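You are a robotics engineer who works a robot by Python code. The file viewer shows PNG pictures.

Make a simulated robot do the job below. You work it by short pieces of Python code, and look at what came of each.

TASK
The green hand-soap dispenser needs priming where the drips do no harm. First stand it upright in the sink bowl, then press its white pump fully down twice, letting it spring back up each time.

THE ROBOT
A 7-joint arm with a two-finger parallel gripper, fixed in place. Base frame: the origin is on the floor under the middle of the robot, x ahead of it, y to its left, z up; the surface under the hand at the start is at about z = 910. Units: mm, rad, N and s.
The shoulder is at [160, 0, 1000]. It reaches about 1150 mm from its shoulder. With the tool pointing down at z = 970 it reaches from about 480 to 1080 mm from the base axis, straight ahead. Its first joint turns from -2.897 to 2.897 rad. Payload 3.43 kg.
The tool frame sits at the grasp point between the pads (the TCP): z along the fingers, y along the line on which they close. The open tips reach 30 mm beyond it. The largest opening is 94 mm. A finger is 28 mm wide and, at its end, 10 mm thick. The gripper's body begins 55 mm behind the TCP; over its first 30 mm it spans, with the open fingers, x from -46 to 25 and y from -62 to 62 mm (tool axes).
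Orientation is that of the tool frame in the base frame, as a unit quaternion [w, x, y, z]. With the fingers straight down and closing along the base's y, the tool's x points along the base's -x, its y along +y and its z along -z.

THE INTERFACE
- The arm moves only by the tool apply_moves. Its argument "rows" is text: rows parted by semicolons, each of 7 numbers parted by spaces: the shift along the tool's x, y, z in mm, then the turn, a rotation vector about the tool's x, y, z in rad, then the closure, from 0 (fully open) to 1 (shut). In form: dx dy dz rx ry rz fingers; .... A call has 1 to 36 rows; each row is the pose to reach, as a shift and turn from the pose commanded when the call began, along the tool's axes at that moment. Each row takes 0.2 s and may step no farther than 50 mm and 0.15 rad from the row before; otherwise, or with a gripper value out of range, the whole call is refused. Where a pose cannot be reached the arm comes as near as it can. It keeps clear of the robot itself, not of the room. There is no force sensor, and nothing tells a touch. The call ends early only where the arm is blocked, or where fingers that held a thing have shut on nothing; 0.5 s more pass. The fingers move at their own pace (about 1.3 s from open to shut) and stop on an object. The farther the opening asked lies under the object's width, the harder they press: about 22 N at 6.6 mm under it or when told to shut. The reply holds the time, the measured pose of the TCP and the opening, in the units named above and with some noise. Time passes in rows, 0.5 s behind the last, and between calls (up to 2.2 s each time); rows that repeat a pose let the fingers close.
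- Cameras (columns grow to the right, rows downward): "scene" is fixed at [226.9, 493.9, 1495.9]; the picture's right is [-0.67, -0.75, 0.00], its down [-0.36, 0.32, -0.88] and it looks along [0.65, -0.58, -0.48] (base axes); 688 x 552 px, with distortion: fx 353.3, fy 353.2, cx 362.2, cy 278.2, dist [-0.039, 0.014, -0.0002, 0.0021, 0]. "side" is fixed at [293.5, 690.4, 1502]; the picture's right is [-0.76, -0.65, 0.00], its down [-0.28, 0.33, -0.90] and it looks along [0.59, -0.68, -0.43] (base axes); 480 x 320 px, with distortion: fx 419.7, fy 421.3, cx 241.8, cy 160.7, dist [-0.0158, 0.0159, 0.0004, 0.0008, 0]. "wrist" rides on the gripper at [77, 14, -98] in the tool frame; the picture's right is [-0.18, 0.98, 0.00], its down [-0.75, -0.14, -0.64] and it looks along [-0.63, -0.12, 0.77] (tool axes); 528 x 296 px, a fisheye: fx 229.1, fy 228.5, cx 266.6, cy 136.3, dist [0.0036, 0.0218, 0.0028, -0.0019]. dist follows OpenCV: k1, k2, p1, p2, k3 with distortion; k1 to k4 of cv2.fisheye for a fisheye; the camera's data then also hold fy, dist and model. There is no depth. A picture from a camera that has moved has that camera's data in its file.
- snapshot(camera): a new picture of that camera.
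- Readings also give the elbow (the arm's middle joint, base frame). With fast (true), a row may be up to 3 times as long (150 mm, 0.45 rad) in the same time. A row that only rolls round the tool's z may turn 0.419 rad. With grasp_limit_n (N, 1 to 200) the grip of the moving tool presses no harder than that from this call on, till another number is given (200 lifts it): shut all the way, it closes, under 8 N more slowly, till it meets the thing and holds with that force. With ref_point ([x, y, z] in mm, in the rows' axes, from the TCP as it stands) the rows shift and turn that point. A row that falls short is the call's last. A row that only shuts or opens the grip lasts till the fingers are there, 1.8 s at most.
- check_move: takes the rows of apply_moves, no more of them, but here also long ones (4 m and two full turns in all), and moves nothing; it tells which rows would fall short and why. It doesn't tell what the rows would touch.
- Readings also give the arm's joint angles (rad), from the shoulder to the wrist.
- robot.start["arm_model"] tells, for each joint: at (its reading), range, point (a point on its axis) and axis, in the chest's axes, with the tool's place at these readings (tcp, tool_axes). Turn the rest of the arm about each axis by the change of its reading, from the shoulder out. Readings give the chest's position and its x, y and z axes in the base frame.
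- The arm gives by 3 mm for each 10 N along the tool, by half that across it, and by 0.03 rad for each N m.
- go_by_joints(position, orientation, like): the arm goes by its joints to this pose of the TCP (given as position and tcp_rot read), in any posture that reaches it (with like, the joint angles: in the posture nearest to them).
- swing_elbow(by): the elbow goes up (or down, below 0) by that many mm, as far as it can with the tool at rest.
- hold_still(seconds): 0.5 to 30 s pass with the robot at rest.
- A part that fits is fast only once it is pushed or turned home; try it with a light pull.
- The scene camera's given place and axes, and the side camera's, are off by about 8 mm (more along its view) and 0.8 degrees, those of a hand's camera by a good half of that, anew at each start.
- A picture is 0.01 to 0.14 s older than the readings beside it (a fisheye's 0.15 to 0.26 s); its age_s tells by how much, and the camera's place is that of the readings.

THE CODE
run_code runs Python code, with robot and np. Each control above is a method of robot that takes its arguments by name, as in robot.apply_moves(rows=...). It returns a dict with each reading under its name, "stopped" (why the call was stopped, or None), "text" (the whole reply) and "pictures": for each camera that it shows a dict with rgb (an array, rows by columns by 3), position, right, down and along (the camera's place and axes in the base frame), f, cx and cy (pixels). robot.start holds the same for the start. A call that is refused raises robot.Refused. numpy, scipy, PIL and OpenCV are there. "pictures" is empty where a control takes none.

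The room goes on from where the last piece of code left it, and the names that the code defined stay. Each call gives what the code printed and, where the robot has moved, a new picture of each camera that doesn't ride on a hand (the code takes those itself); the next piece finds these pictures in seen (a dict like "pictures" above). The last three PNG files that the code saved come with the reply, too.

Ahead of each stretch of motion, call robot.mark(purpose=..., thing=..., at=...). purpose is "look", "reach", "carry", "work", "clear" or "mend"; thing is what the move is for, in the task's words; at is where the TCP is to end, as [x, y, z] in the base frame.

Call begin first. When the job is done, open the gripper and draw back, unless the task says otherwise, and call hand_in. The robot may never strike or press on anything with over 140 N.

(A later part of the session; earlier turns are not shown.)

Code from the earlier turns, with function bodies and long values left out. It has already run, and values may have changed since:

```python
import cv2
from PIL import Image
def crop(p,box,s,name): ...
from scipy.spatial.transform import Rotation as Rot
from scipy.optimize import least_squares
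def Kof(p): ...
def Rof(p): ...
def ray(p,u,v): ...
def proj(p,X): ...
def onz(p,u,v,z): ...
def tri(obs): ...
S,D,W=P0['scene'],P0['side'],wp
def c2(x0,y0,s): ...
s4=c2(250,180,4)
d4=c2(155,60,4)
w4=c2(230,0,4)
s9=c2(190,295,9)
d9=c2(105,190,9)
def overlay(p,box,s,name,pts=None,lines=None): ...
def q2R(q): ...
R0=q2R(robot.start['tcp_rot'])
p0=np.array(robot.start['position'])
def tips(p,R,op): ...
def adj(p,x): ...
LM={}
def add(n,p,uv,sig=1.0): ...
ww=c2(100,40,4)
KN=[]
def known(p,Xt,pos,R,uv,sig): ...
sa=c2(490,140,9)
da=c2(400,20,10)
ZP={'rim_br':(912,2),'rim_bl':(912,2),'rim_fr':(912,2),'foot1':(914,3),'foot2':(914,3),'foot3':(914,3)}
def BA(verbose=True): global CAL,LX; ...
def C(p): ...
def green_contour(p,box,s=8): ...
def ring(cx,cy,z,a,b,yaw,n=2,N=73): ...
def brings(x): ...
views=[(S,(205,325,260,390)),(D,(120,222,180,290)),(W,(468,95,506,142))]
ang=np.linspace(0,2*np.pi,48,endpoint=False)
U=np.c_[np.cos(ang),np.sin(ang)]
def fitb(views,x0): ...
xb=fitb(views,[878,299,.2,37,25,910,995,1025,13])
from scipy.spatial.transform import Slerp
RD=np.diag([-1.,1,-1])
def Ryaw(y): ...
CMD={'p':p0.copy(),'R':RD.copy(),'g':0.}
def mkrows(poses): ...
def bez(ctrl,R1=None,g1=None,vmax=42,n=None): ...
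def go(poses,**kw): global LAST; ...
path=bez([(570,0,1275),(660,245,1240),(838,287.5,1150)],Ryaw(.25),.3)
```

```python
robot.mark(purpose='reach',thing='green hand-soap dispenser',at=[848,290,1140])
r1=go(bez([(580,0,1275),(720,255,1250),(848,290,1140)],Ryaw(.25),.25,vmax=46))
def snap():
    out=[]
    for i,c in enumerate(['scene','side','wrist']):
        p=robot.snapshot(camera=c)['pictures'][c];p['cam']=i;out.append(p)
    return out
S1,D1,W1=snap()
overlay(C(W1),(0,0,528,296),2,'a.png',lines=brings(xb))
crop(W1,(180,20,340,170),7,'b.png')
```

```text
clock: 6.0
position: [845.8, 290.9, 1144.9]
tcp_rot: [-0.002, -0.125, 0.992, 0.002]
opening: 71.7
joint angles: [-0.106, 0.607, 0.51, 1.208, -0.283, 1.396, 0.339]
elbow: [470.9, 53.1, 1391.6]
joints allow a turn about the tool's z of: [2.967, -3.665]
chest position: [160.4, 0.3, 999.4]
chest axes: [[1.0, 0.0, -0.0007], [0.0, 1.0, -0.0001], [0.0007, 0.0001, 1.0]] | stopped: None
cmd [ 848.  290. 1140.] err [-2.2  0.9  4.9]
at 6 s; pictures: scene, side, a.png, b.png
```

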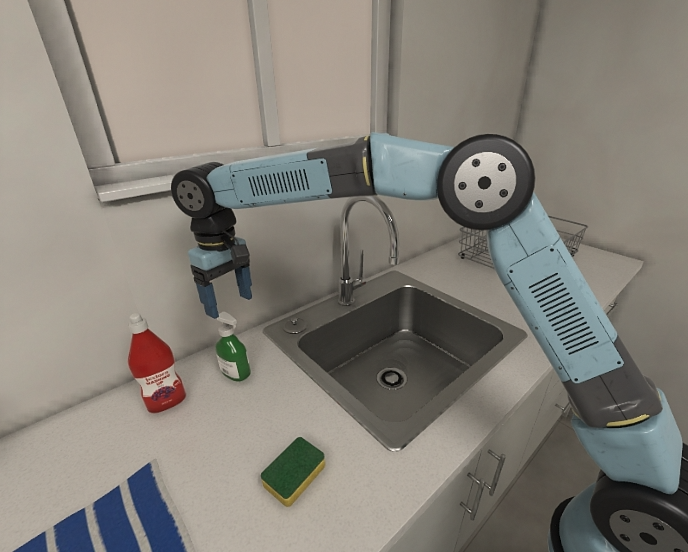

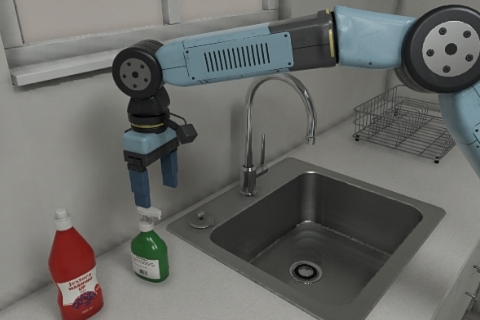

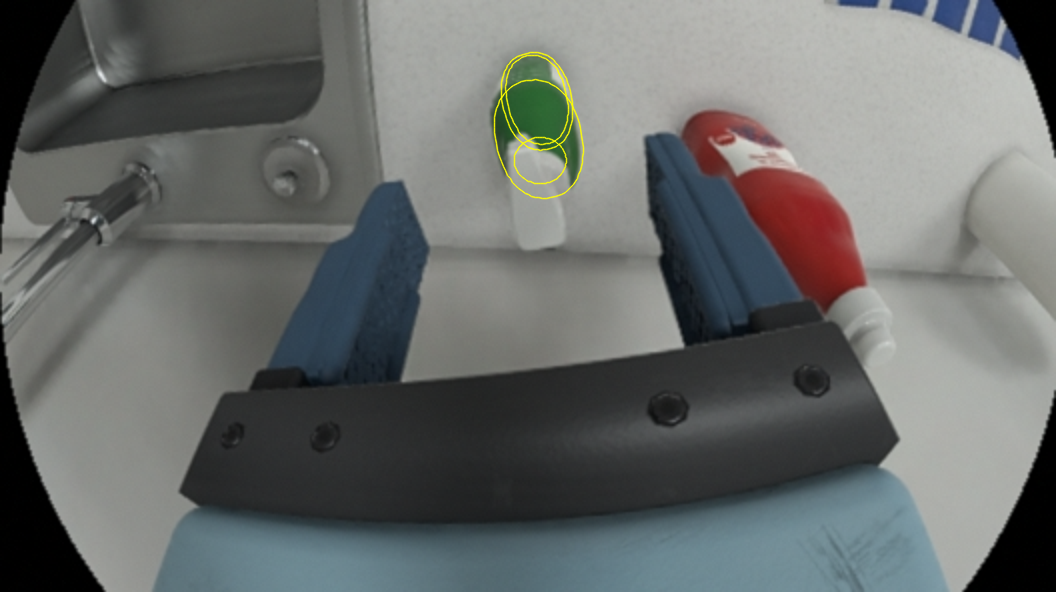

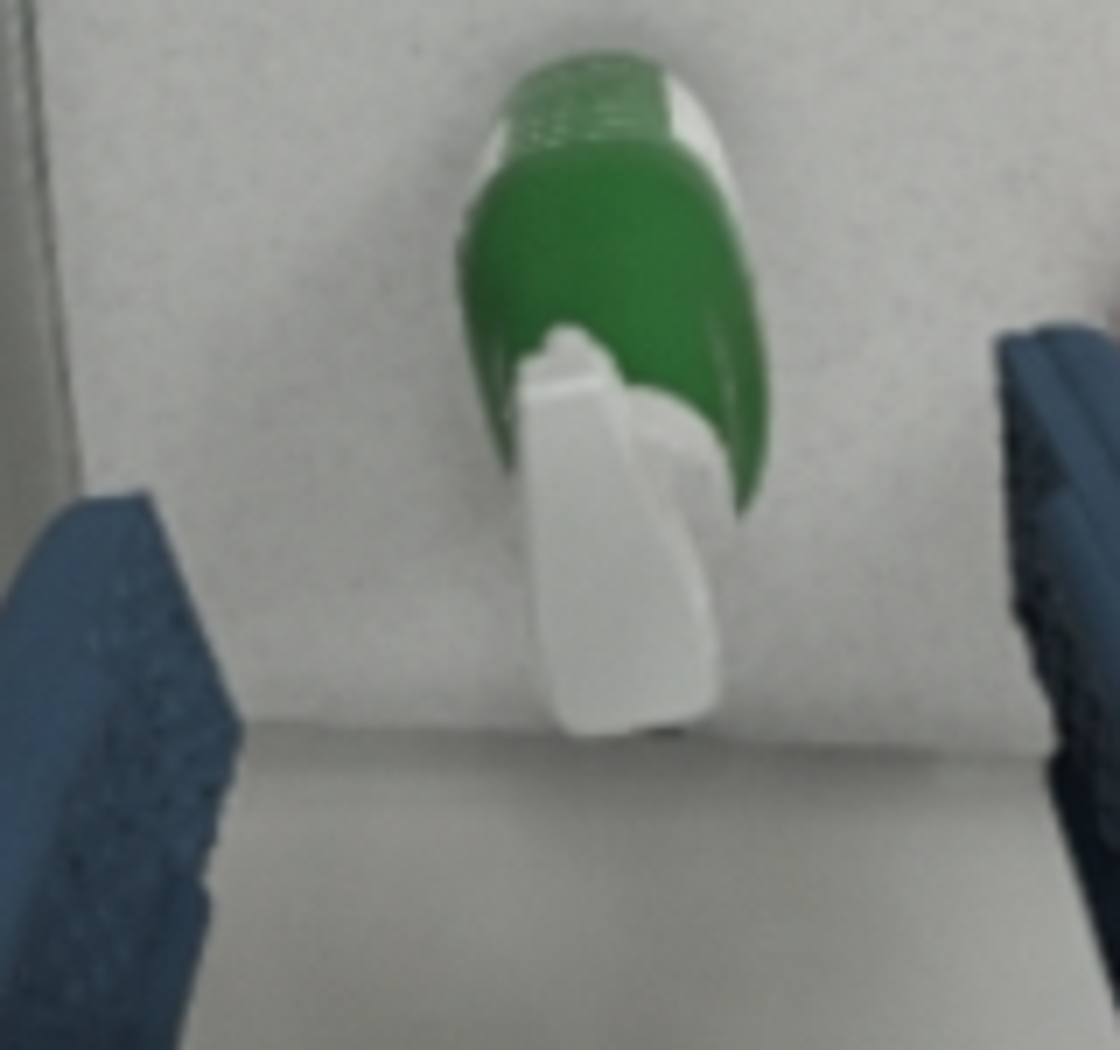

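```python
WT=R0.T@(W['position']-p0);WR=Rof(W)@R0
def pose_of(w):
    R=Rot.from_matrix(Rof(w).T@WR).as_matrix();return w['position']-R@WT,R
print(WT,pose_of(W1))
p1,R1=pose_of(W1)
def pump(cx,cy,yaw,zc0=1024,zc1=1043,zt=1072,rc=14.5):
    c,s=np.cos(yaw),np.sin(yaw)
    h=np.array([[12,10],[-3,10],[-36,4],[-36,-4],[-3,-10],[12,-10],[12,10]],float)
    return [ring(cx,cy,zc0,rc,rc,0),ring(cx,cy,zc1,rc,rc,0),np.c_[cx+h[:,0]*c-h[:,1]*s,cy+h[:,0]*s+h[:,1]*c,np.full(len(h),zt)]]
def avg(cam,n=8):
    ps=[robot.snapshot(camera=cam)['pictures'][cam] for _ in range(n)]
    p=dict(ps[-1]);p['rgb']=np.mean([q['rgb'] for q in ps],0).round().astype(np.uint8)
    for k in('position','right','down','along'):p[k]=np.mean([q[k] for q in ps],0)
    p['cam']=['scene','side','wrist'].index(cam);return p
overlay(C(S1),(185,270,275,360),11,'a.png',tips(p1,R1,71.7),pump(*xb[:3]))
overlay(C(D1),(110,165,195,250),12,'b.png',tips(p1,R1,71.7),pump(*xb[:3]))
overlay(C(W1),(110,20,350,150),5,'c.png',np.vstack([tips(p1,R1,71.7),LX['plug']]),pump(*xb[:3]));
```

```text
[  75.1   13.2 -100.1] (array([ 846.762,  290.787, 1140.838]), array([[-0.969, -0.249, -0.004],
       [-0.249,  0.969,  0.002],
       [ 0.003,  0.003, -1.   ]]))
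at 6 s; pictures: a.png, b.png, c.png
```

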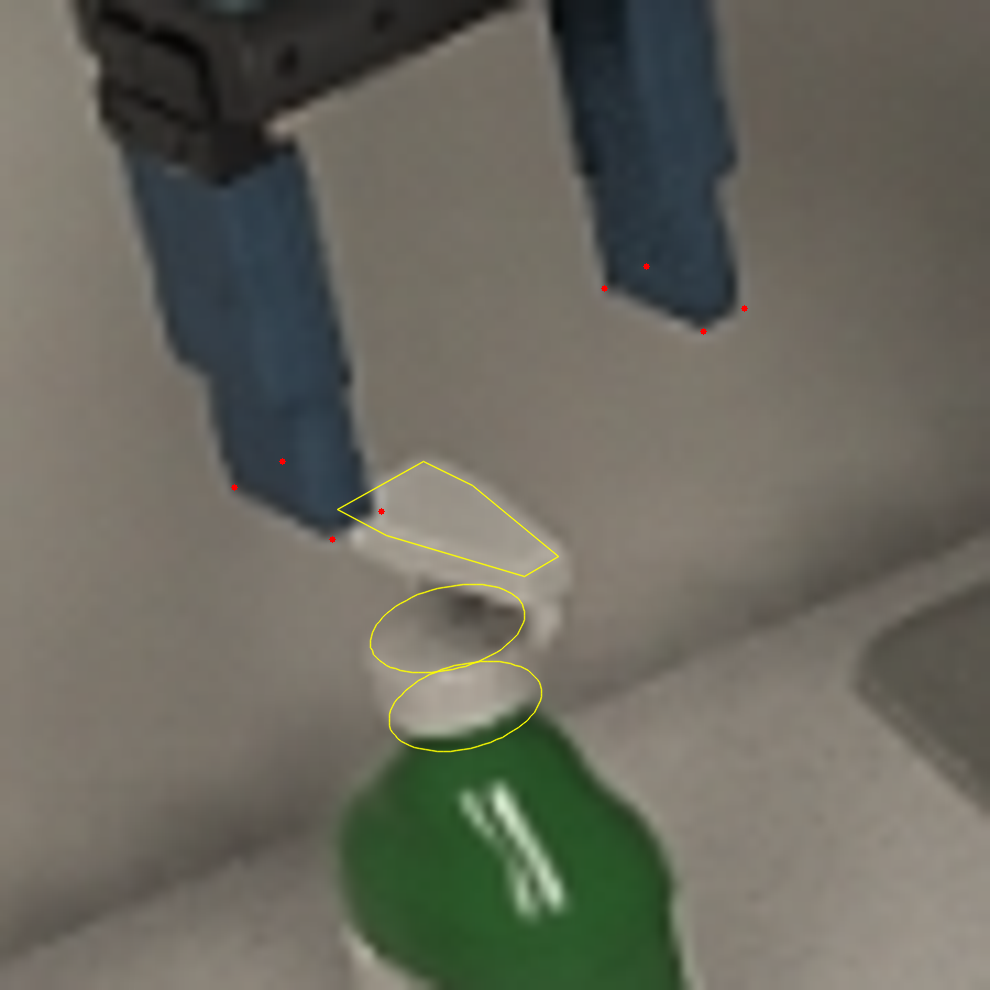

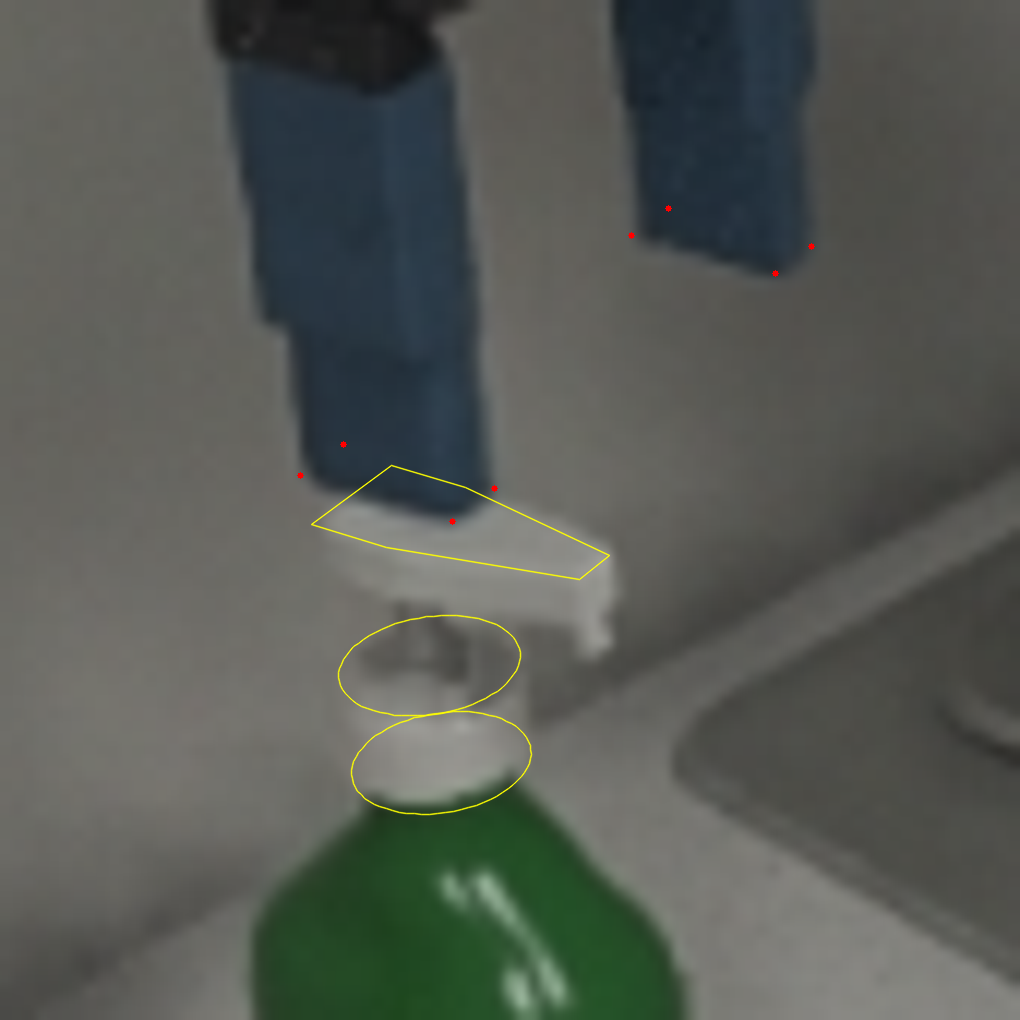

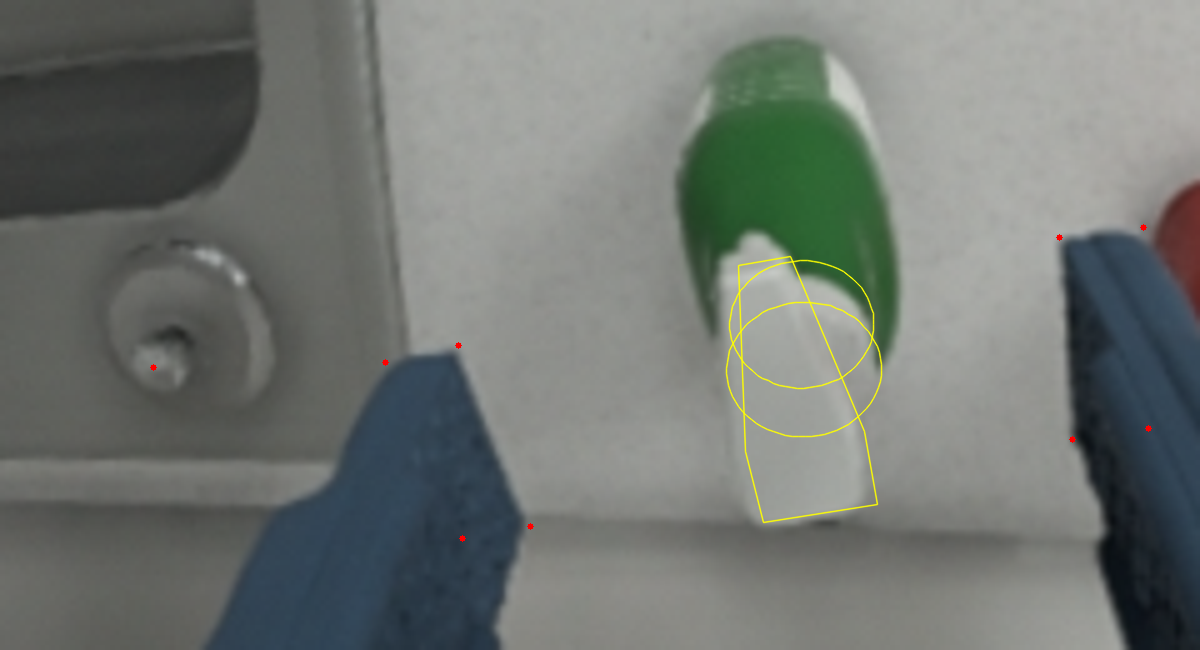

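```python
robot.mark(purpose='reach',thing='green hand-soap dispenser',at=[882,297,1054])
r2=go(bez([(880,296,1115),(882.5,296.8,1095),(882.5,296.8,1054)],Ryaw(.275),.45,vmax=28))
S2,D2,W2=snap();p2,R2=pose_of(W2);print(p2)
PM=pump(881.5,297.5,.28,1026,1043,1073)
overlay(C(S2),(185,285,275,385),9,'a.png',tips(p2,R2,r2['opening']),PM)
overlay(C(D2),(105,175,195,290),8,'b.png',tips(p2,R2,r2['opening']),PM)
overlay(C(W2),(130,0,400,200),4,'c.png',tips(p2,R2,r2['opening']),PM);
```

```text
clock: 8.5
position: [879.3, 295.5, 1056.0]
tcp_rot: [0.0, -0.137, 0.991, 0.0]
opening: 50.3
joint angles: [-0.112, 0.721, 0.504, 1.22, -0.337, 1.283, 0.326]
elbow: [509.7, 58.3, 1351.2]
joints allow a turn about the tool's z of: [2.967, -3.665]
chest position: [160.4, 0.3, 999.4]
chest axes: [[1.0, 0.0, -0.0007], [0.0, 1.0, 0.0], [0.0007, 0.0, 1.0]] | stopped: None
cmd [ 882.5  296.8 1054. ] err [-3.2 -1.3  2. ]
[ 878.012  295.688 1055.618]
at 9 s; pictures: scene, side, a.png, b.png, c.png
```

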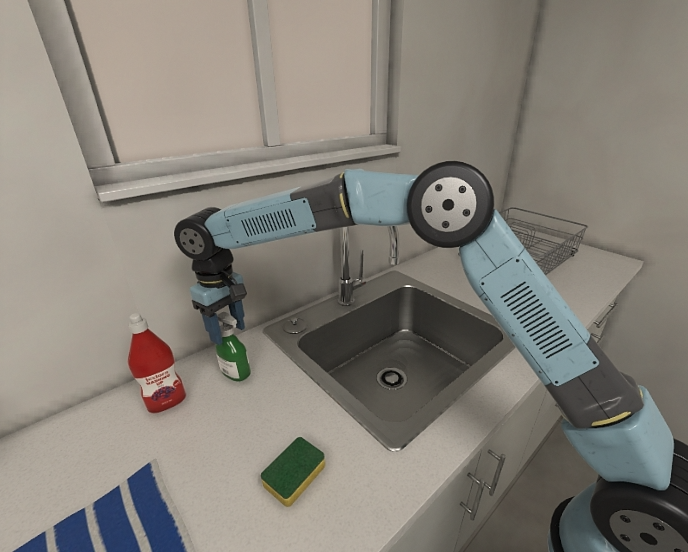

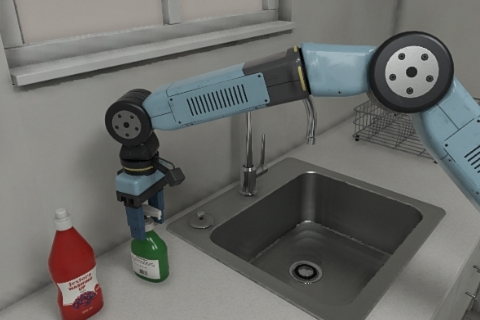

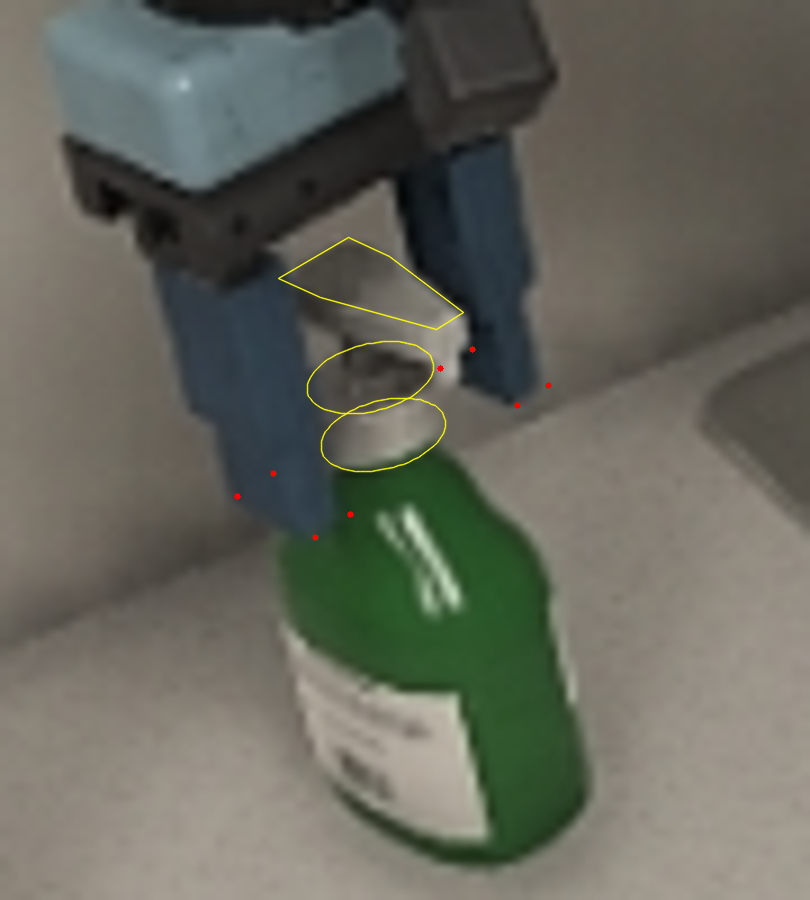

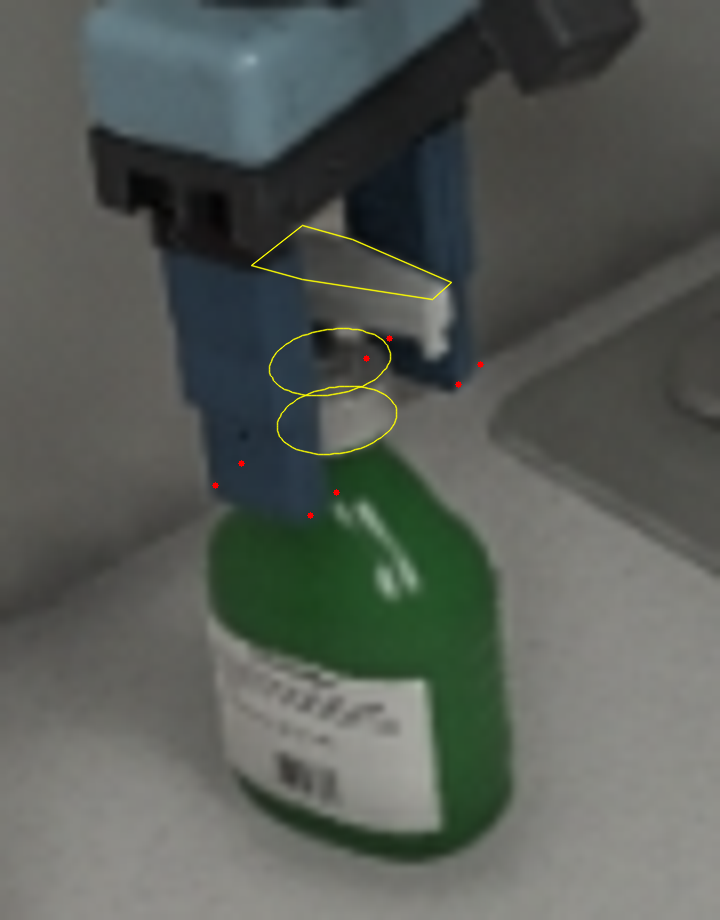

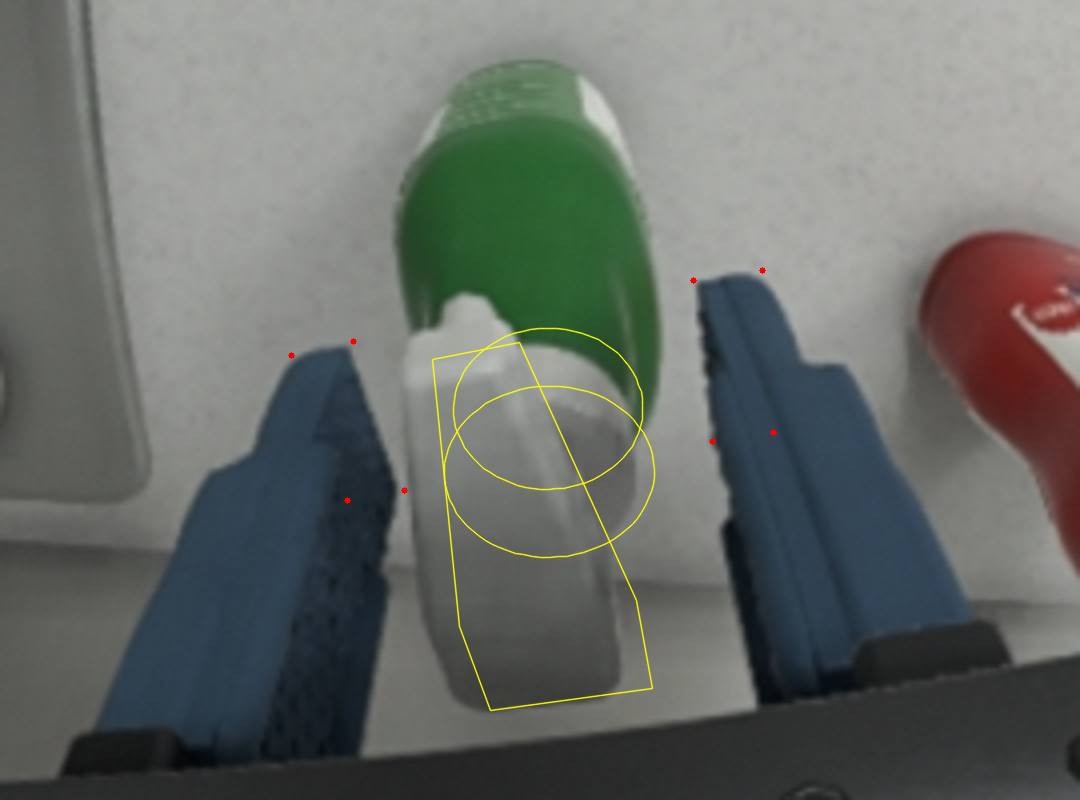

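```python
robot.mark(purpose='reach',thing='green hand-soap dispenser',at=[882,296,1054])
g=np.array([885.2,297.2,1053.])
r3=go([(g,Ryaw(.275),.55),(g,Ryaw(.275),1.)])
S3,D3,W3=snap();p3,R3=pose_of(W3);print(p3)
overlay(C(S3),(185,285,275,385),6,'a.png')
overlay(C(W3),(130,0,400,200),4,'c.png');
```

```text
clock: 9.6
position: [882.9, 294.8, 1056.1]
tcp_rot: [-0.003, -0.138, 0.99, 0.001]
opening: 30.1
joint angles: [-0.112, 0.73, 0.503, 1.206, -0.335, 1.29, 0.323]
elbow: [515.5, 60.8, 1349.2]
joints allow a turn about the tool's z of: [2.967, -3.665]
chest position: [160.5, 0.3, 999.4]
chest axes: [[1.0, 0.0, -0.0008], [0.0, 1.0, 0.0], [0.0008, 0.0, 1.0]] | stopped: None
cmd [ 885.2  297.2 1053. ] err [-2.3 -2.4  3.1]
[ 881.708  296.322 1053.183]
at 10 s; pictures: scene, side, a.png, c.png
```

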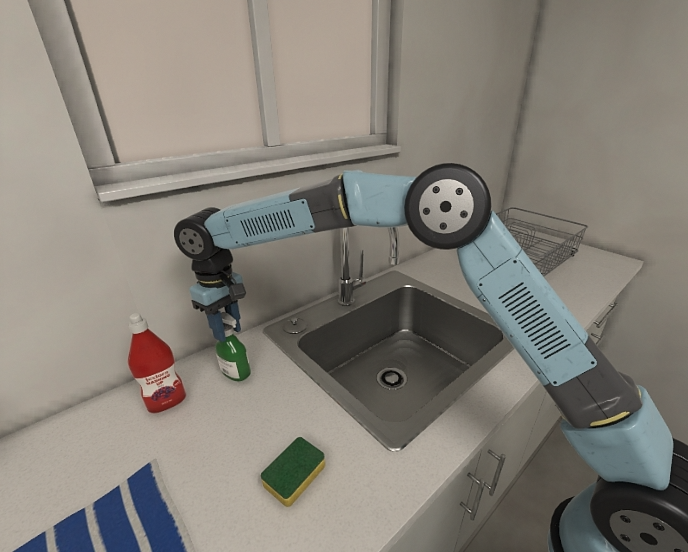

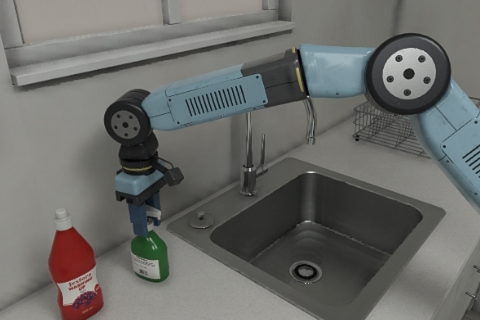

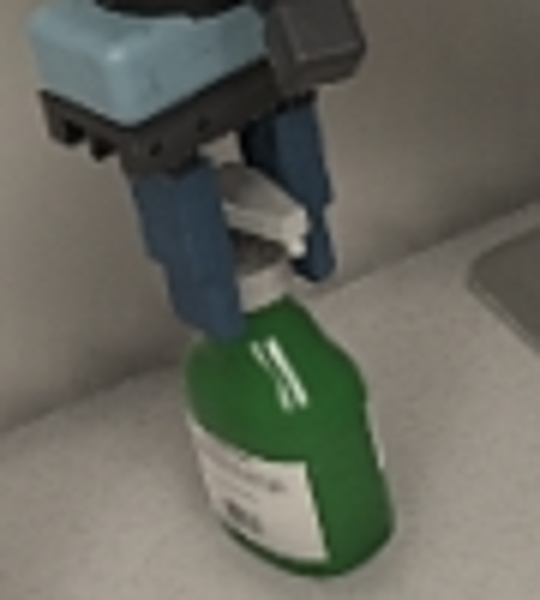

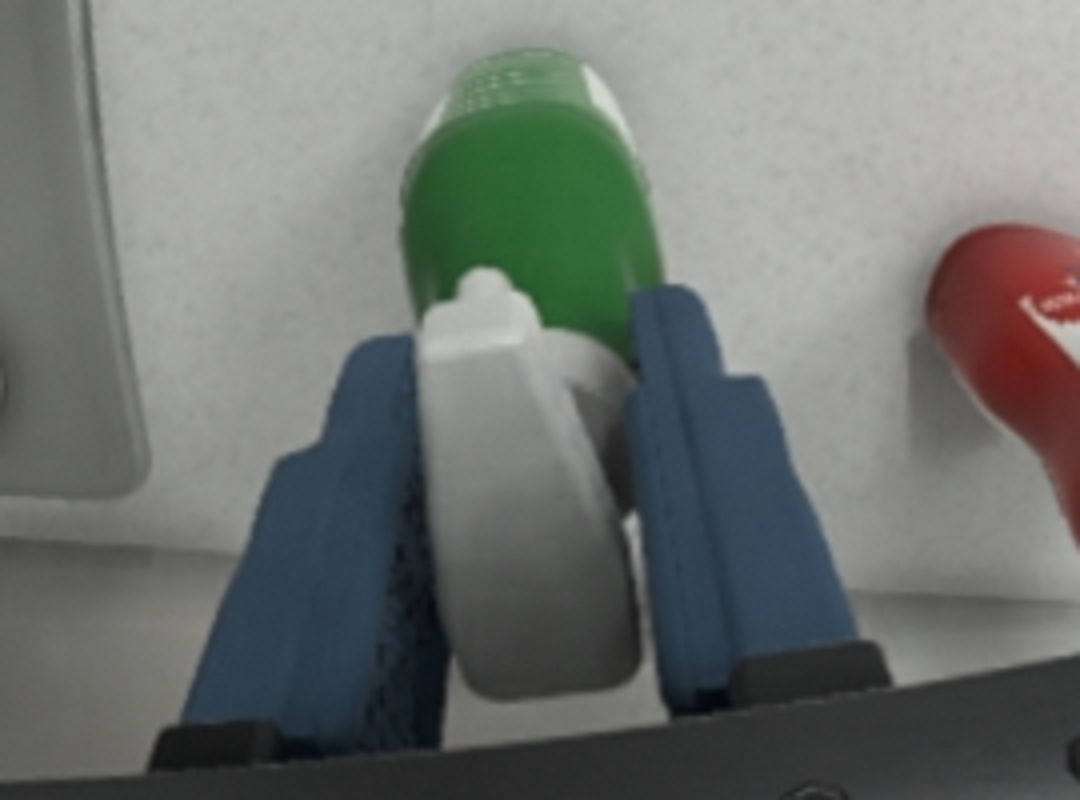

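```python
path=bez([(885,297,1160),(780,190,1120),(668,20,1160),(668,20,1140),(668,20,1040),(668,20,908)],vmax=32)
PP=np.array([p for p,_,_ in path]);print(len(path));print(PP.round(0))
ok=all(p[2]-142>940 for p in PP if 80<p[1]<260)
if ok:
    robot.mark(purpose='carry',thing='green hand-soap dispenser',at=[665,19,884])
    r4=go(path)
    S4,D4,W4=snap();p4,R4=pose_of(W4);print(p4)
    overlay(C(S4),(300,280,430,440),6,'a.png')
    overlay(C(W4),(0,0,528,296),2,'b.png',[LX['drain']])
    overlay(C(W4),(130,0,400,200),4,'c.png');
```

```text
27
[[ 885.  297. 1055.]
 [ 885.  297. 1062.]
 [ 883.  295. 1072.]
 [ 880.  291. 1085.]
 [ 872.  283. 1099.]
 [ 860.  270. 1110.]
 [ 846.  254. 1118.]
 [ 831.  235. 1124.]
 [ 813.  214. 1129.]
 [ 795.  192. 1132.]
 [ 777.  168. 1134.]
 [ 758.  143. 1134.]
 [ 739.  118. 1133.]
 [ 720.   93. 1130.]
 [ 702.   69. 1122.]
 [ 687.   47. 1107.]
 [ 676.   32. 1083.]
 [ 671.   25. 1055.]
 [ 669.   22. 1028.]
 [ 668.   21. 1003.]
 [ 668.   20.  980.]
 [ 668.   20.  959.]
 [ 668.   20.  942.]
 [ 668.   20.  928.]
 [ 668.   20.  917.]
 [ 668.   20.  910.]
 [ 668.   20.  908.]]
clock: 15.3
position: [665.8, 20.0, 911.2]
tcp_rot: [-0.003, -0.138, 0.99, 0.0]
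opening: 30.1
joint angles: [0.312, 0.386, 0.414, 2.162, -0.251, 0.644, 0.0]
elbow: [380.1, -53.6, 1449.7]
joints allow a turn about the tool's z of: [4.363, -3.84]
chest position: [160.4, 0.3, 999.4]
chest axes: [[1.0, 0.0, -0.0007], [0.0, 1.0, 0.0], [0.0007, 0.0, 1.0]] | stopped: None
cmd [668.  20. 908.] err [-2.2  0.   3.2]
[666.094  19.154 908.185]
at 15 s; pictures: scene, side, a.png, b.png, c.png
```

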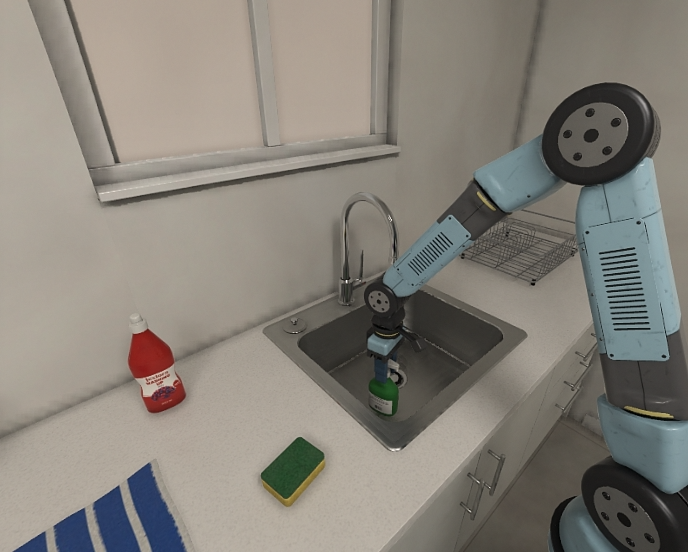

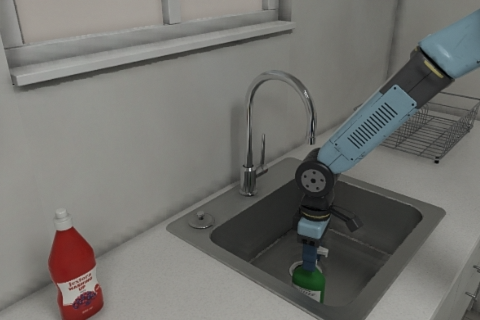

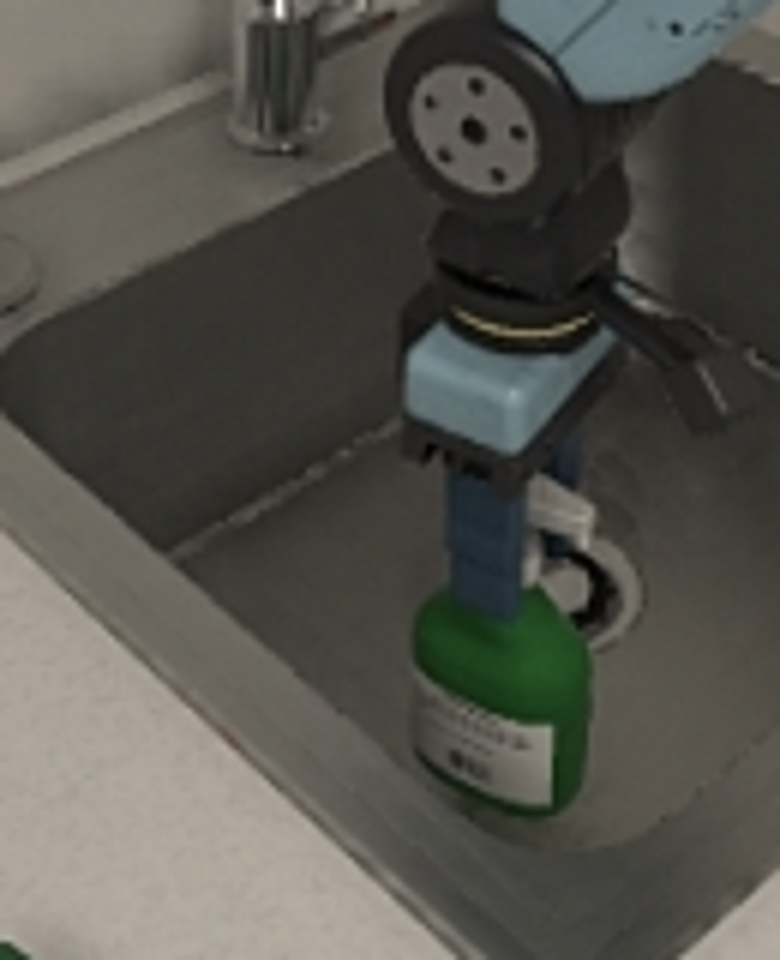

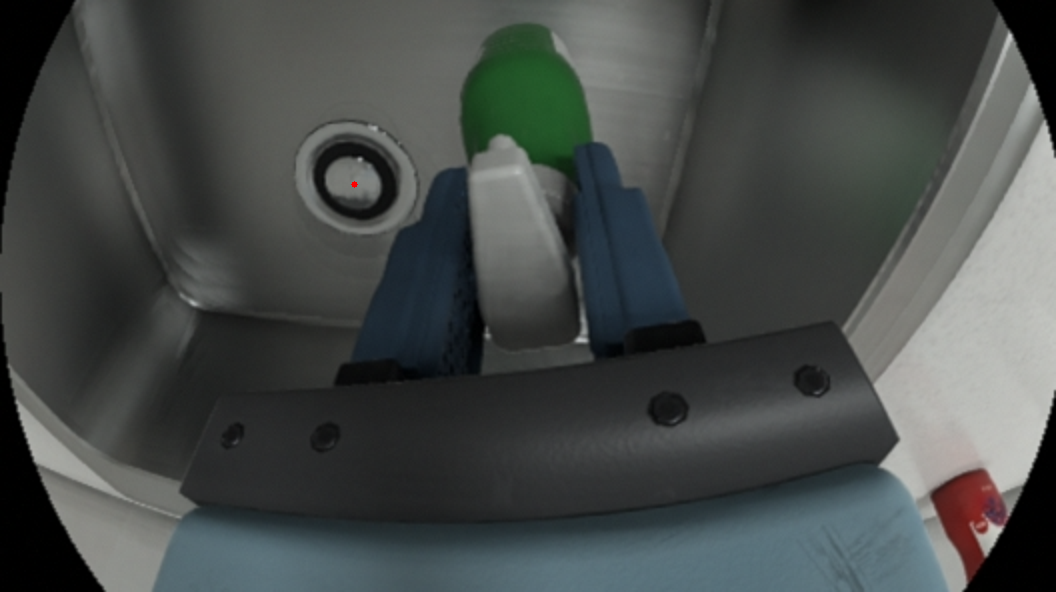

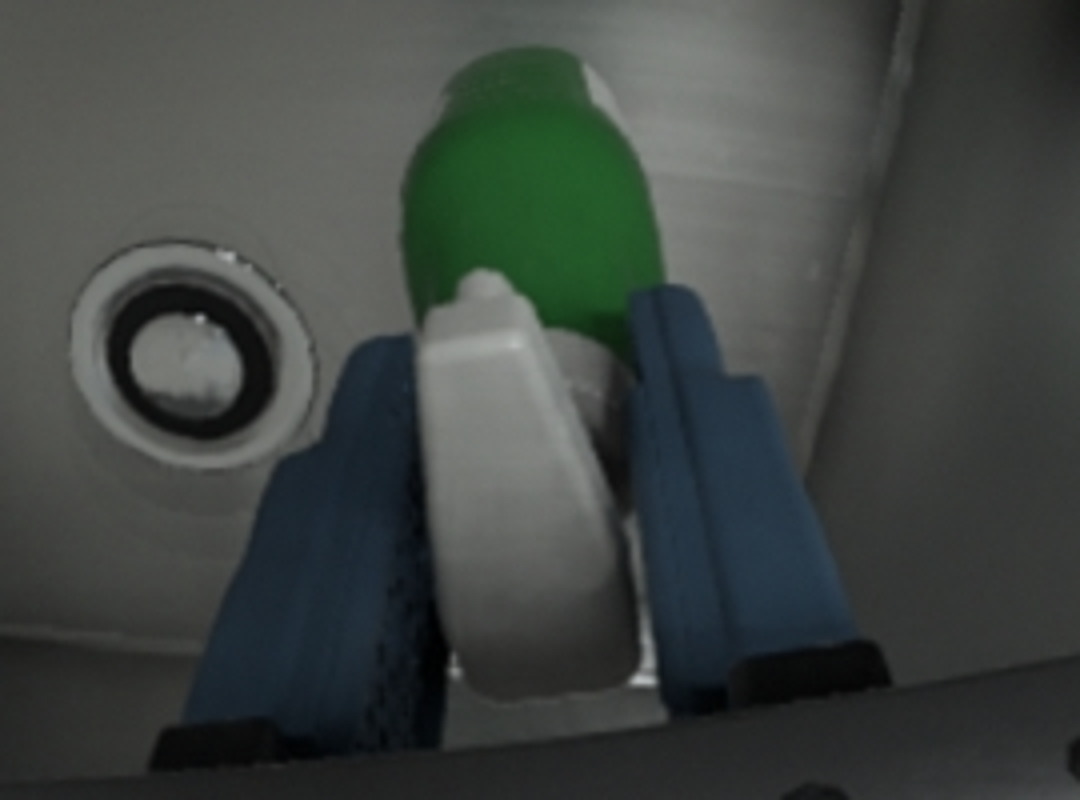

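```python
ps=np.array([pose_of(robot.snapshot(camera='wrist')['pictures']['wrist'])[0] for _ in range(6)]);print(ps)
wc=c2(130,0,4)
edge=[(W4,[wc(*a) for a in [(70,340),(170,239),(320,378),(215,472),(100,265),(275,283),(110,430),(295,440)]]),
      (W,[ww(*a) for a in [(965,62),(1078,55),(1025,6),(980,25),(1065,22),(1065,92)]]),
      (S,[s4(*a) for a in [(506,793),(630,795),(568,749),(568,840)]]),
      (D,[d4(*a) for a in [(536,845),(671,851),(602,801),(606,895)]])]
def f(x): return [np.linalg.norm(onz(C(p),*uv,x[2])[:2]-x[:2])-x[3] for p,l in edge for uv in l]
o=least_squares(f,[743,-92,740,43]);print(o.x,o.fun.round(1))
for z in (738,742,746,750):
    print(z,'left',onz(C(W),*w4(752,170),z)[1].round(1),onz(C(W4),*wc(858,240),z)[1].round(1),'back',onz(C(S),*s4(450,693),z)[0].round(1),onz(C(W4),*wc(100,643),z)[0].round(1),
     'right',onz(C(S),*s4(780,685),z)[1].round(1),onz(C(W),*w4(205,220),z)[1].round(1),onz(C(W4),60,80,z)[1].round(1))
```

```text
[[666.094  19.154 908.185]
 [666.094  19.154 908.185]
 [666.094  19.154 908.185]
 [666.094  19.154 908.185]
 [666.094  19.154 908.185]
 [666.094  19.154 908.185]]
[742.809 -91.79  740.965  45.012] [-1.6  1.5  0.9 -3.   0.9  0.8 -2.9 -0.6 -0.6 -0.4 -2.6 -0.5 -1.5 -0.2  0.9  0.4  3.   0.2  0.5  0.1  3.3  1.4]
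738 left 124.4 118.7 back 887.2 883.1 right -311.8 -307.4 -303.5
742 left 121.6 117.1 back 883.8 878.7 right -307.5 -307.4 -298.6
746 left 118.8 115.5 back 880.3 874.3 right -303.3 -307.4 -293.7
750 left 115.9 113.9 back 876.8 869.9 right -299.1 -307.4 -288.9
at 15 s; pictures: none, as the robot has not moved
```

```python
r5=go(bez([(668,20,882.5)],n=6))
S5,D5,W5=snap();p5,R5=pose_of(W5);print(p5)
def shift(a,b,box,mode=cv2.MOTION_TRANSLATION,init=(0,0)):
    A=cv2.cvtColor(a['rgb'],cv2.COLOR_RGB2GRAY).astype(np.float32);B=cv2.cvtColor(b['rgb'],cv2.COLOR_RGB2GRAY).astype(np.float32)
    T=A[box[1]:box[3],box[0]:box[2]];M=np.array([[1,0,box[0]+init[0]],[0,1,box[1]+init[1]]],np.float32)
    cc,M=cv2.findTransformECC(T,B,M,mode,(3,200,1e-6),None,1)
    c=np.array([(box[2]-box[0]-1)/2,(box[3]-box[1]-1)/2]);return M@np.r_[c,1]-c-np.array(box[:2]),round(cc,3)
print('head',shift(W4,W5,(235,62,265,98)),'foot',shift(W4,W5,(232,6,296,50)))
dr,cc=shift(W4,W5,(150,64,205,119),cv2.MOTION_AFFINE,(-7,10));print('drain',dr,cc)
X=onz(C(W4),177,91,741)
for dz in(20,22,24,26): print(dz,proj(C(W4),X+[0,0,dz])[0]-[177,91],proj(C(S),p4+[-12,45,205-dz])[0]-proj(C(S),p4+[-12,45,205])[0],proj(C(D),p4+[-12,45,205-dz])[0]-proj(C(D),p4+[-12,45,205])[0])
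print(proj(C(S),p4+[-12,45,205]),shift(S4,S5,(367,289,392,314),init=(0,9)),proj(C(D),p4+[-12,45,205]),shift(D4,D5,(299,167,328,195),init=(-1,10)))
overlay(C(S5),(300,280,430,440),6,'a.png')
overlay(C(W5),(130,0,400,200),4,'c.png');
```

```text
clock: 17.0
position: [666.5, 19.1, 885.9]
tcp_rot: [-0.003, -0.138, 0.99, 0.0]
opening: 30.1
joint angles: [0.291, 0.426, 0.387, 2.176, -0.281, 0.592, 0.024]
elbow: [396.6, -54.7, 1437.9]
joints allow a turn about the tool's z of: [4.363, -3.84]
chest position: [160.3, 0.3, 999.4]
chest axes: [[1.0, 0.0, -0.0007], [0.0, 1.0, 0.0], [0.0007, 0.0, 1.0]] | stopped: None
cmd [668.   20.  882.5] err [-1.5 -0.9  3.4]
[666.596  19.275 884.163]
head (array([0.039, 0.062]), 0.999) foot (array([ 0.021, -0.105]), 0.991)
drain [-6.238  9.824] 0.973
20 [-4.888  7.647] [-0.236  8.283] [-0.747  9.007]
22 [-5.4   8.46] [-0.259  9.099] [-0.821  9.897]
24 [-5.916  9.282] [-0.282  9.913] [-0.895 10.786]
26 [-6.437 10.114] [-0.305 10.725] [-0.968 11.672]
[[377.817 302.627]] (array([ 0.23 , 10.527]), 0.955) [[312.457 181.32 ]] (array([-0.281, 11.201]), 0.971)
at 17 s; pictures: scene, side, a.png, c.png
```

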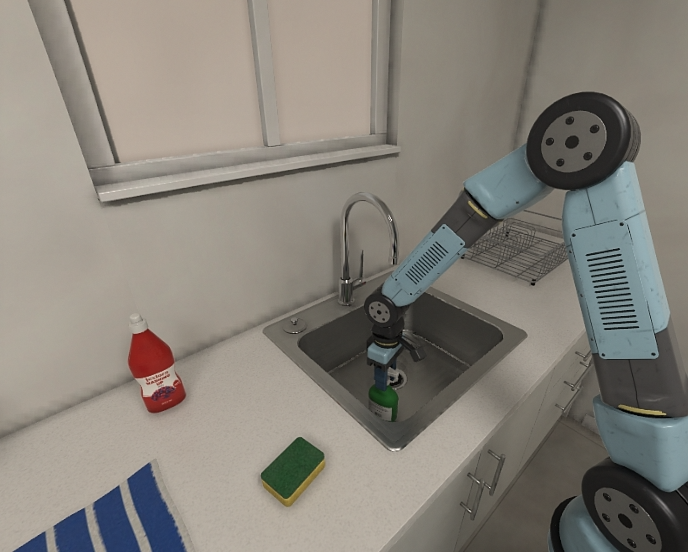

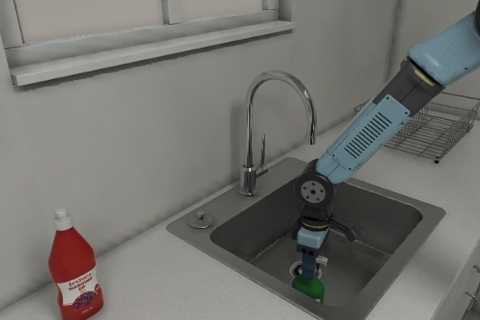

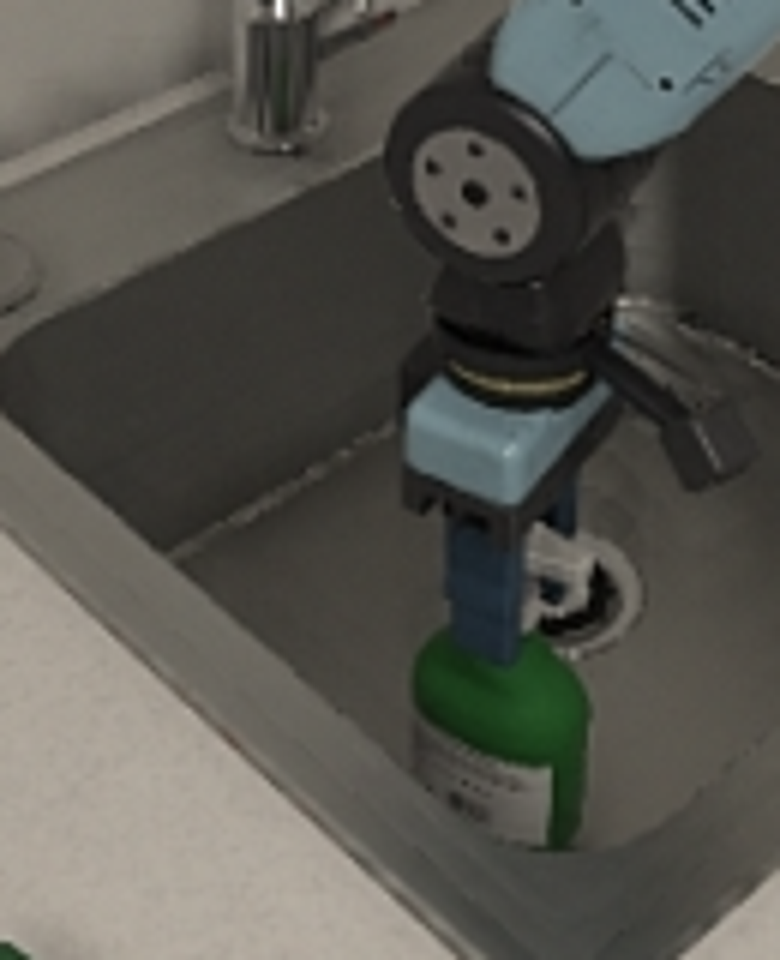

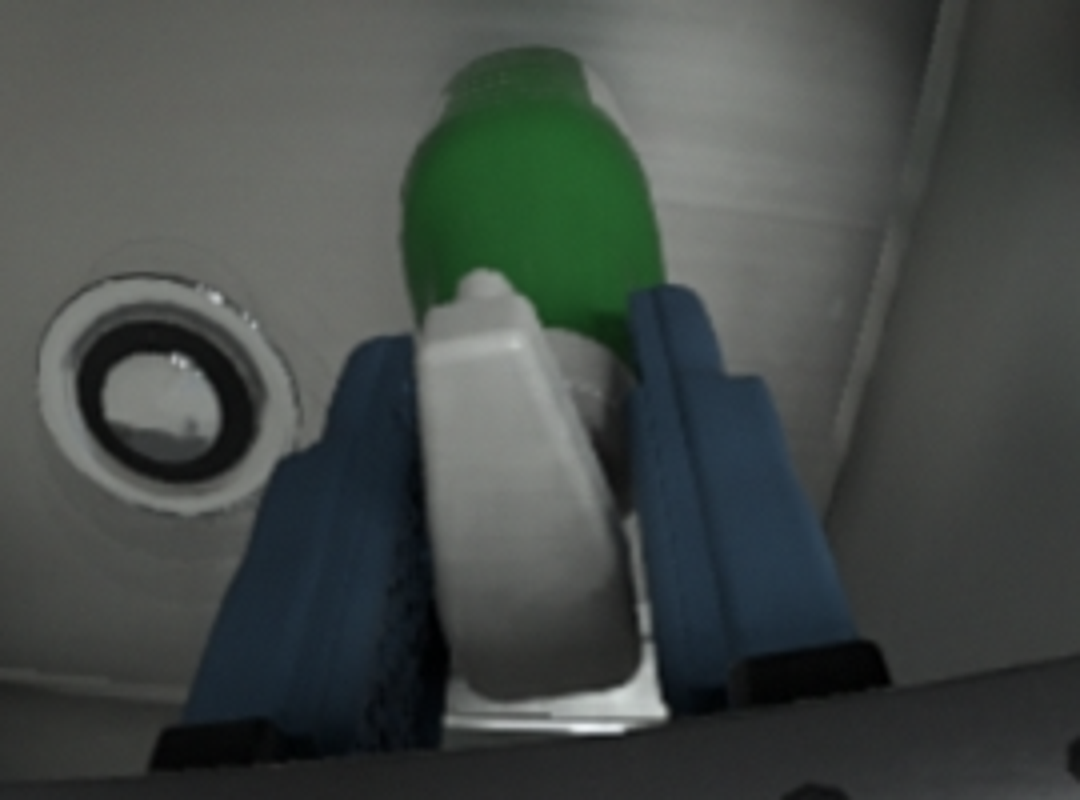

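```python
r6=go(bez([(668,20,878.5)],n=2))
S6,D6,W6=snap();p6,R6=pose_of(W6);print(p6)
print('head',shift(W5,W6,(235,62,265,98)),'foot',shift(W5,W6,(232,6,296,50)))
print('drain',shift(W5,W6,(140,70,197,128),cv2.MOTION_AFFINE,(-1,1)))
X=onz(C(W5),168,98.5,741)
for dz in(2,4): print(dz,proj(C(W5),X+[0,0,dz])[0]-[168,98.5])
print('0.407/mm',shift(S5,S6,(367,299,392,324),init=(0,1)),'0.443/mm',shift(D5,D6,(299,178,328,206),init=(0,1)))
overlay(C(W6),(130,0,400,200),4,'c.png');
```

```text
clock: 17.5
position: [666.8, 18.9, 884.3]
tcp_rot: [-0.001, -0.137, 0.991, 0.0]
opening: 30.1
joint angles: [0.286, 0.428, 0.384, 2.176, -0.286, 0.588, 0.031]
elbow: [398.3, -53.0, 1438.3]
joints allow a turn about the tool's z of: [4.363, -3.84]
chest position: [160.1, 0.3, 999.5]
chest axes: [[1.0, 0.0, -0.0004], [0.0, 1.0, 0.0], [0.0004, 0.0, 1.0]] | stopped: None
cmd [668.   20.  878.5] err [-1.2 -1.1  5.8]
[666.624  19.312 881.682]
head (array([0.009, 0.022]), 1.0) foot (array([-0.006,  0.027]), 0.999)
drain (array([0.214, 0.396]), 0.987)
2 [-0.513  0.797]
4 [-1.054  1.632]
0.407/mm (array([0.154, 0.461]), 0.983) 0.443/mm (array([0.132, 0.494]), 0.988)
at 18 s; pictures: scene, side, c.png
```

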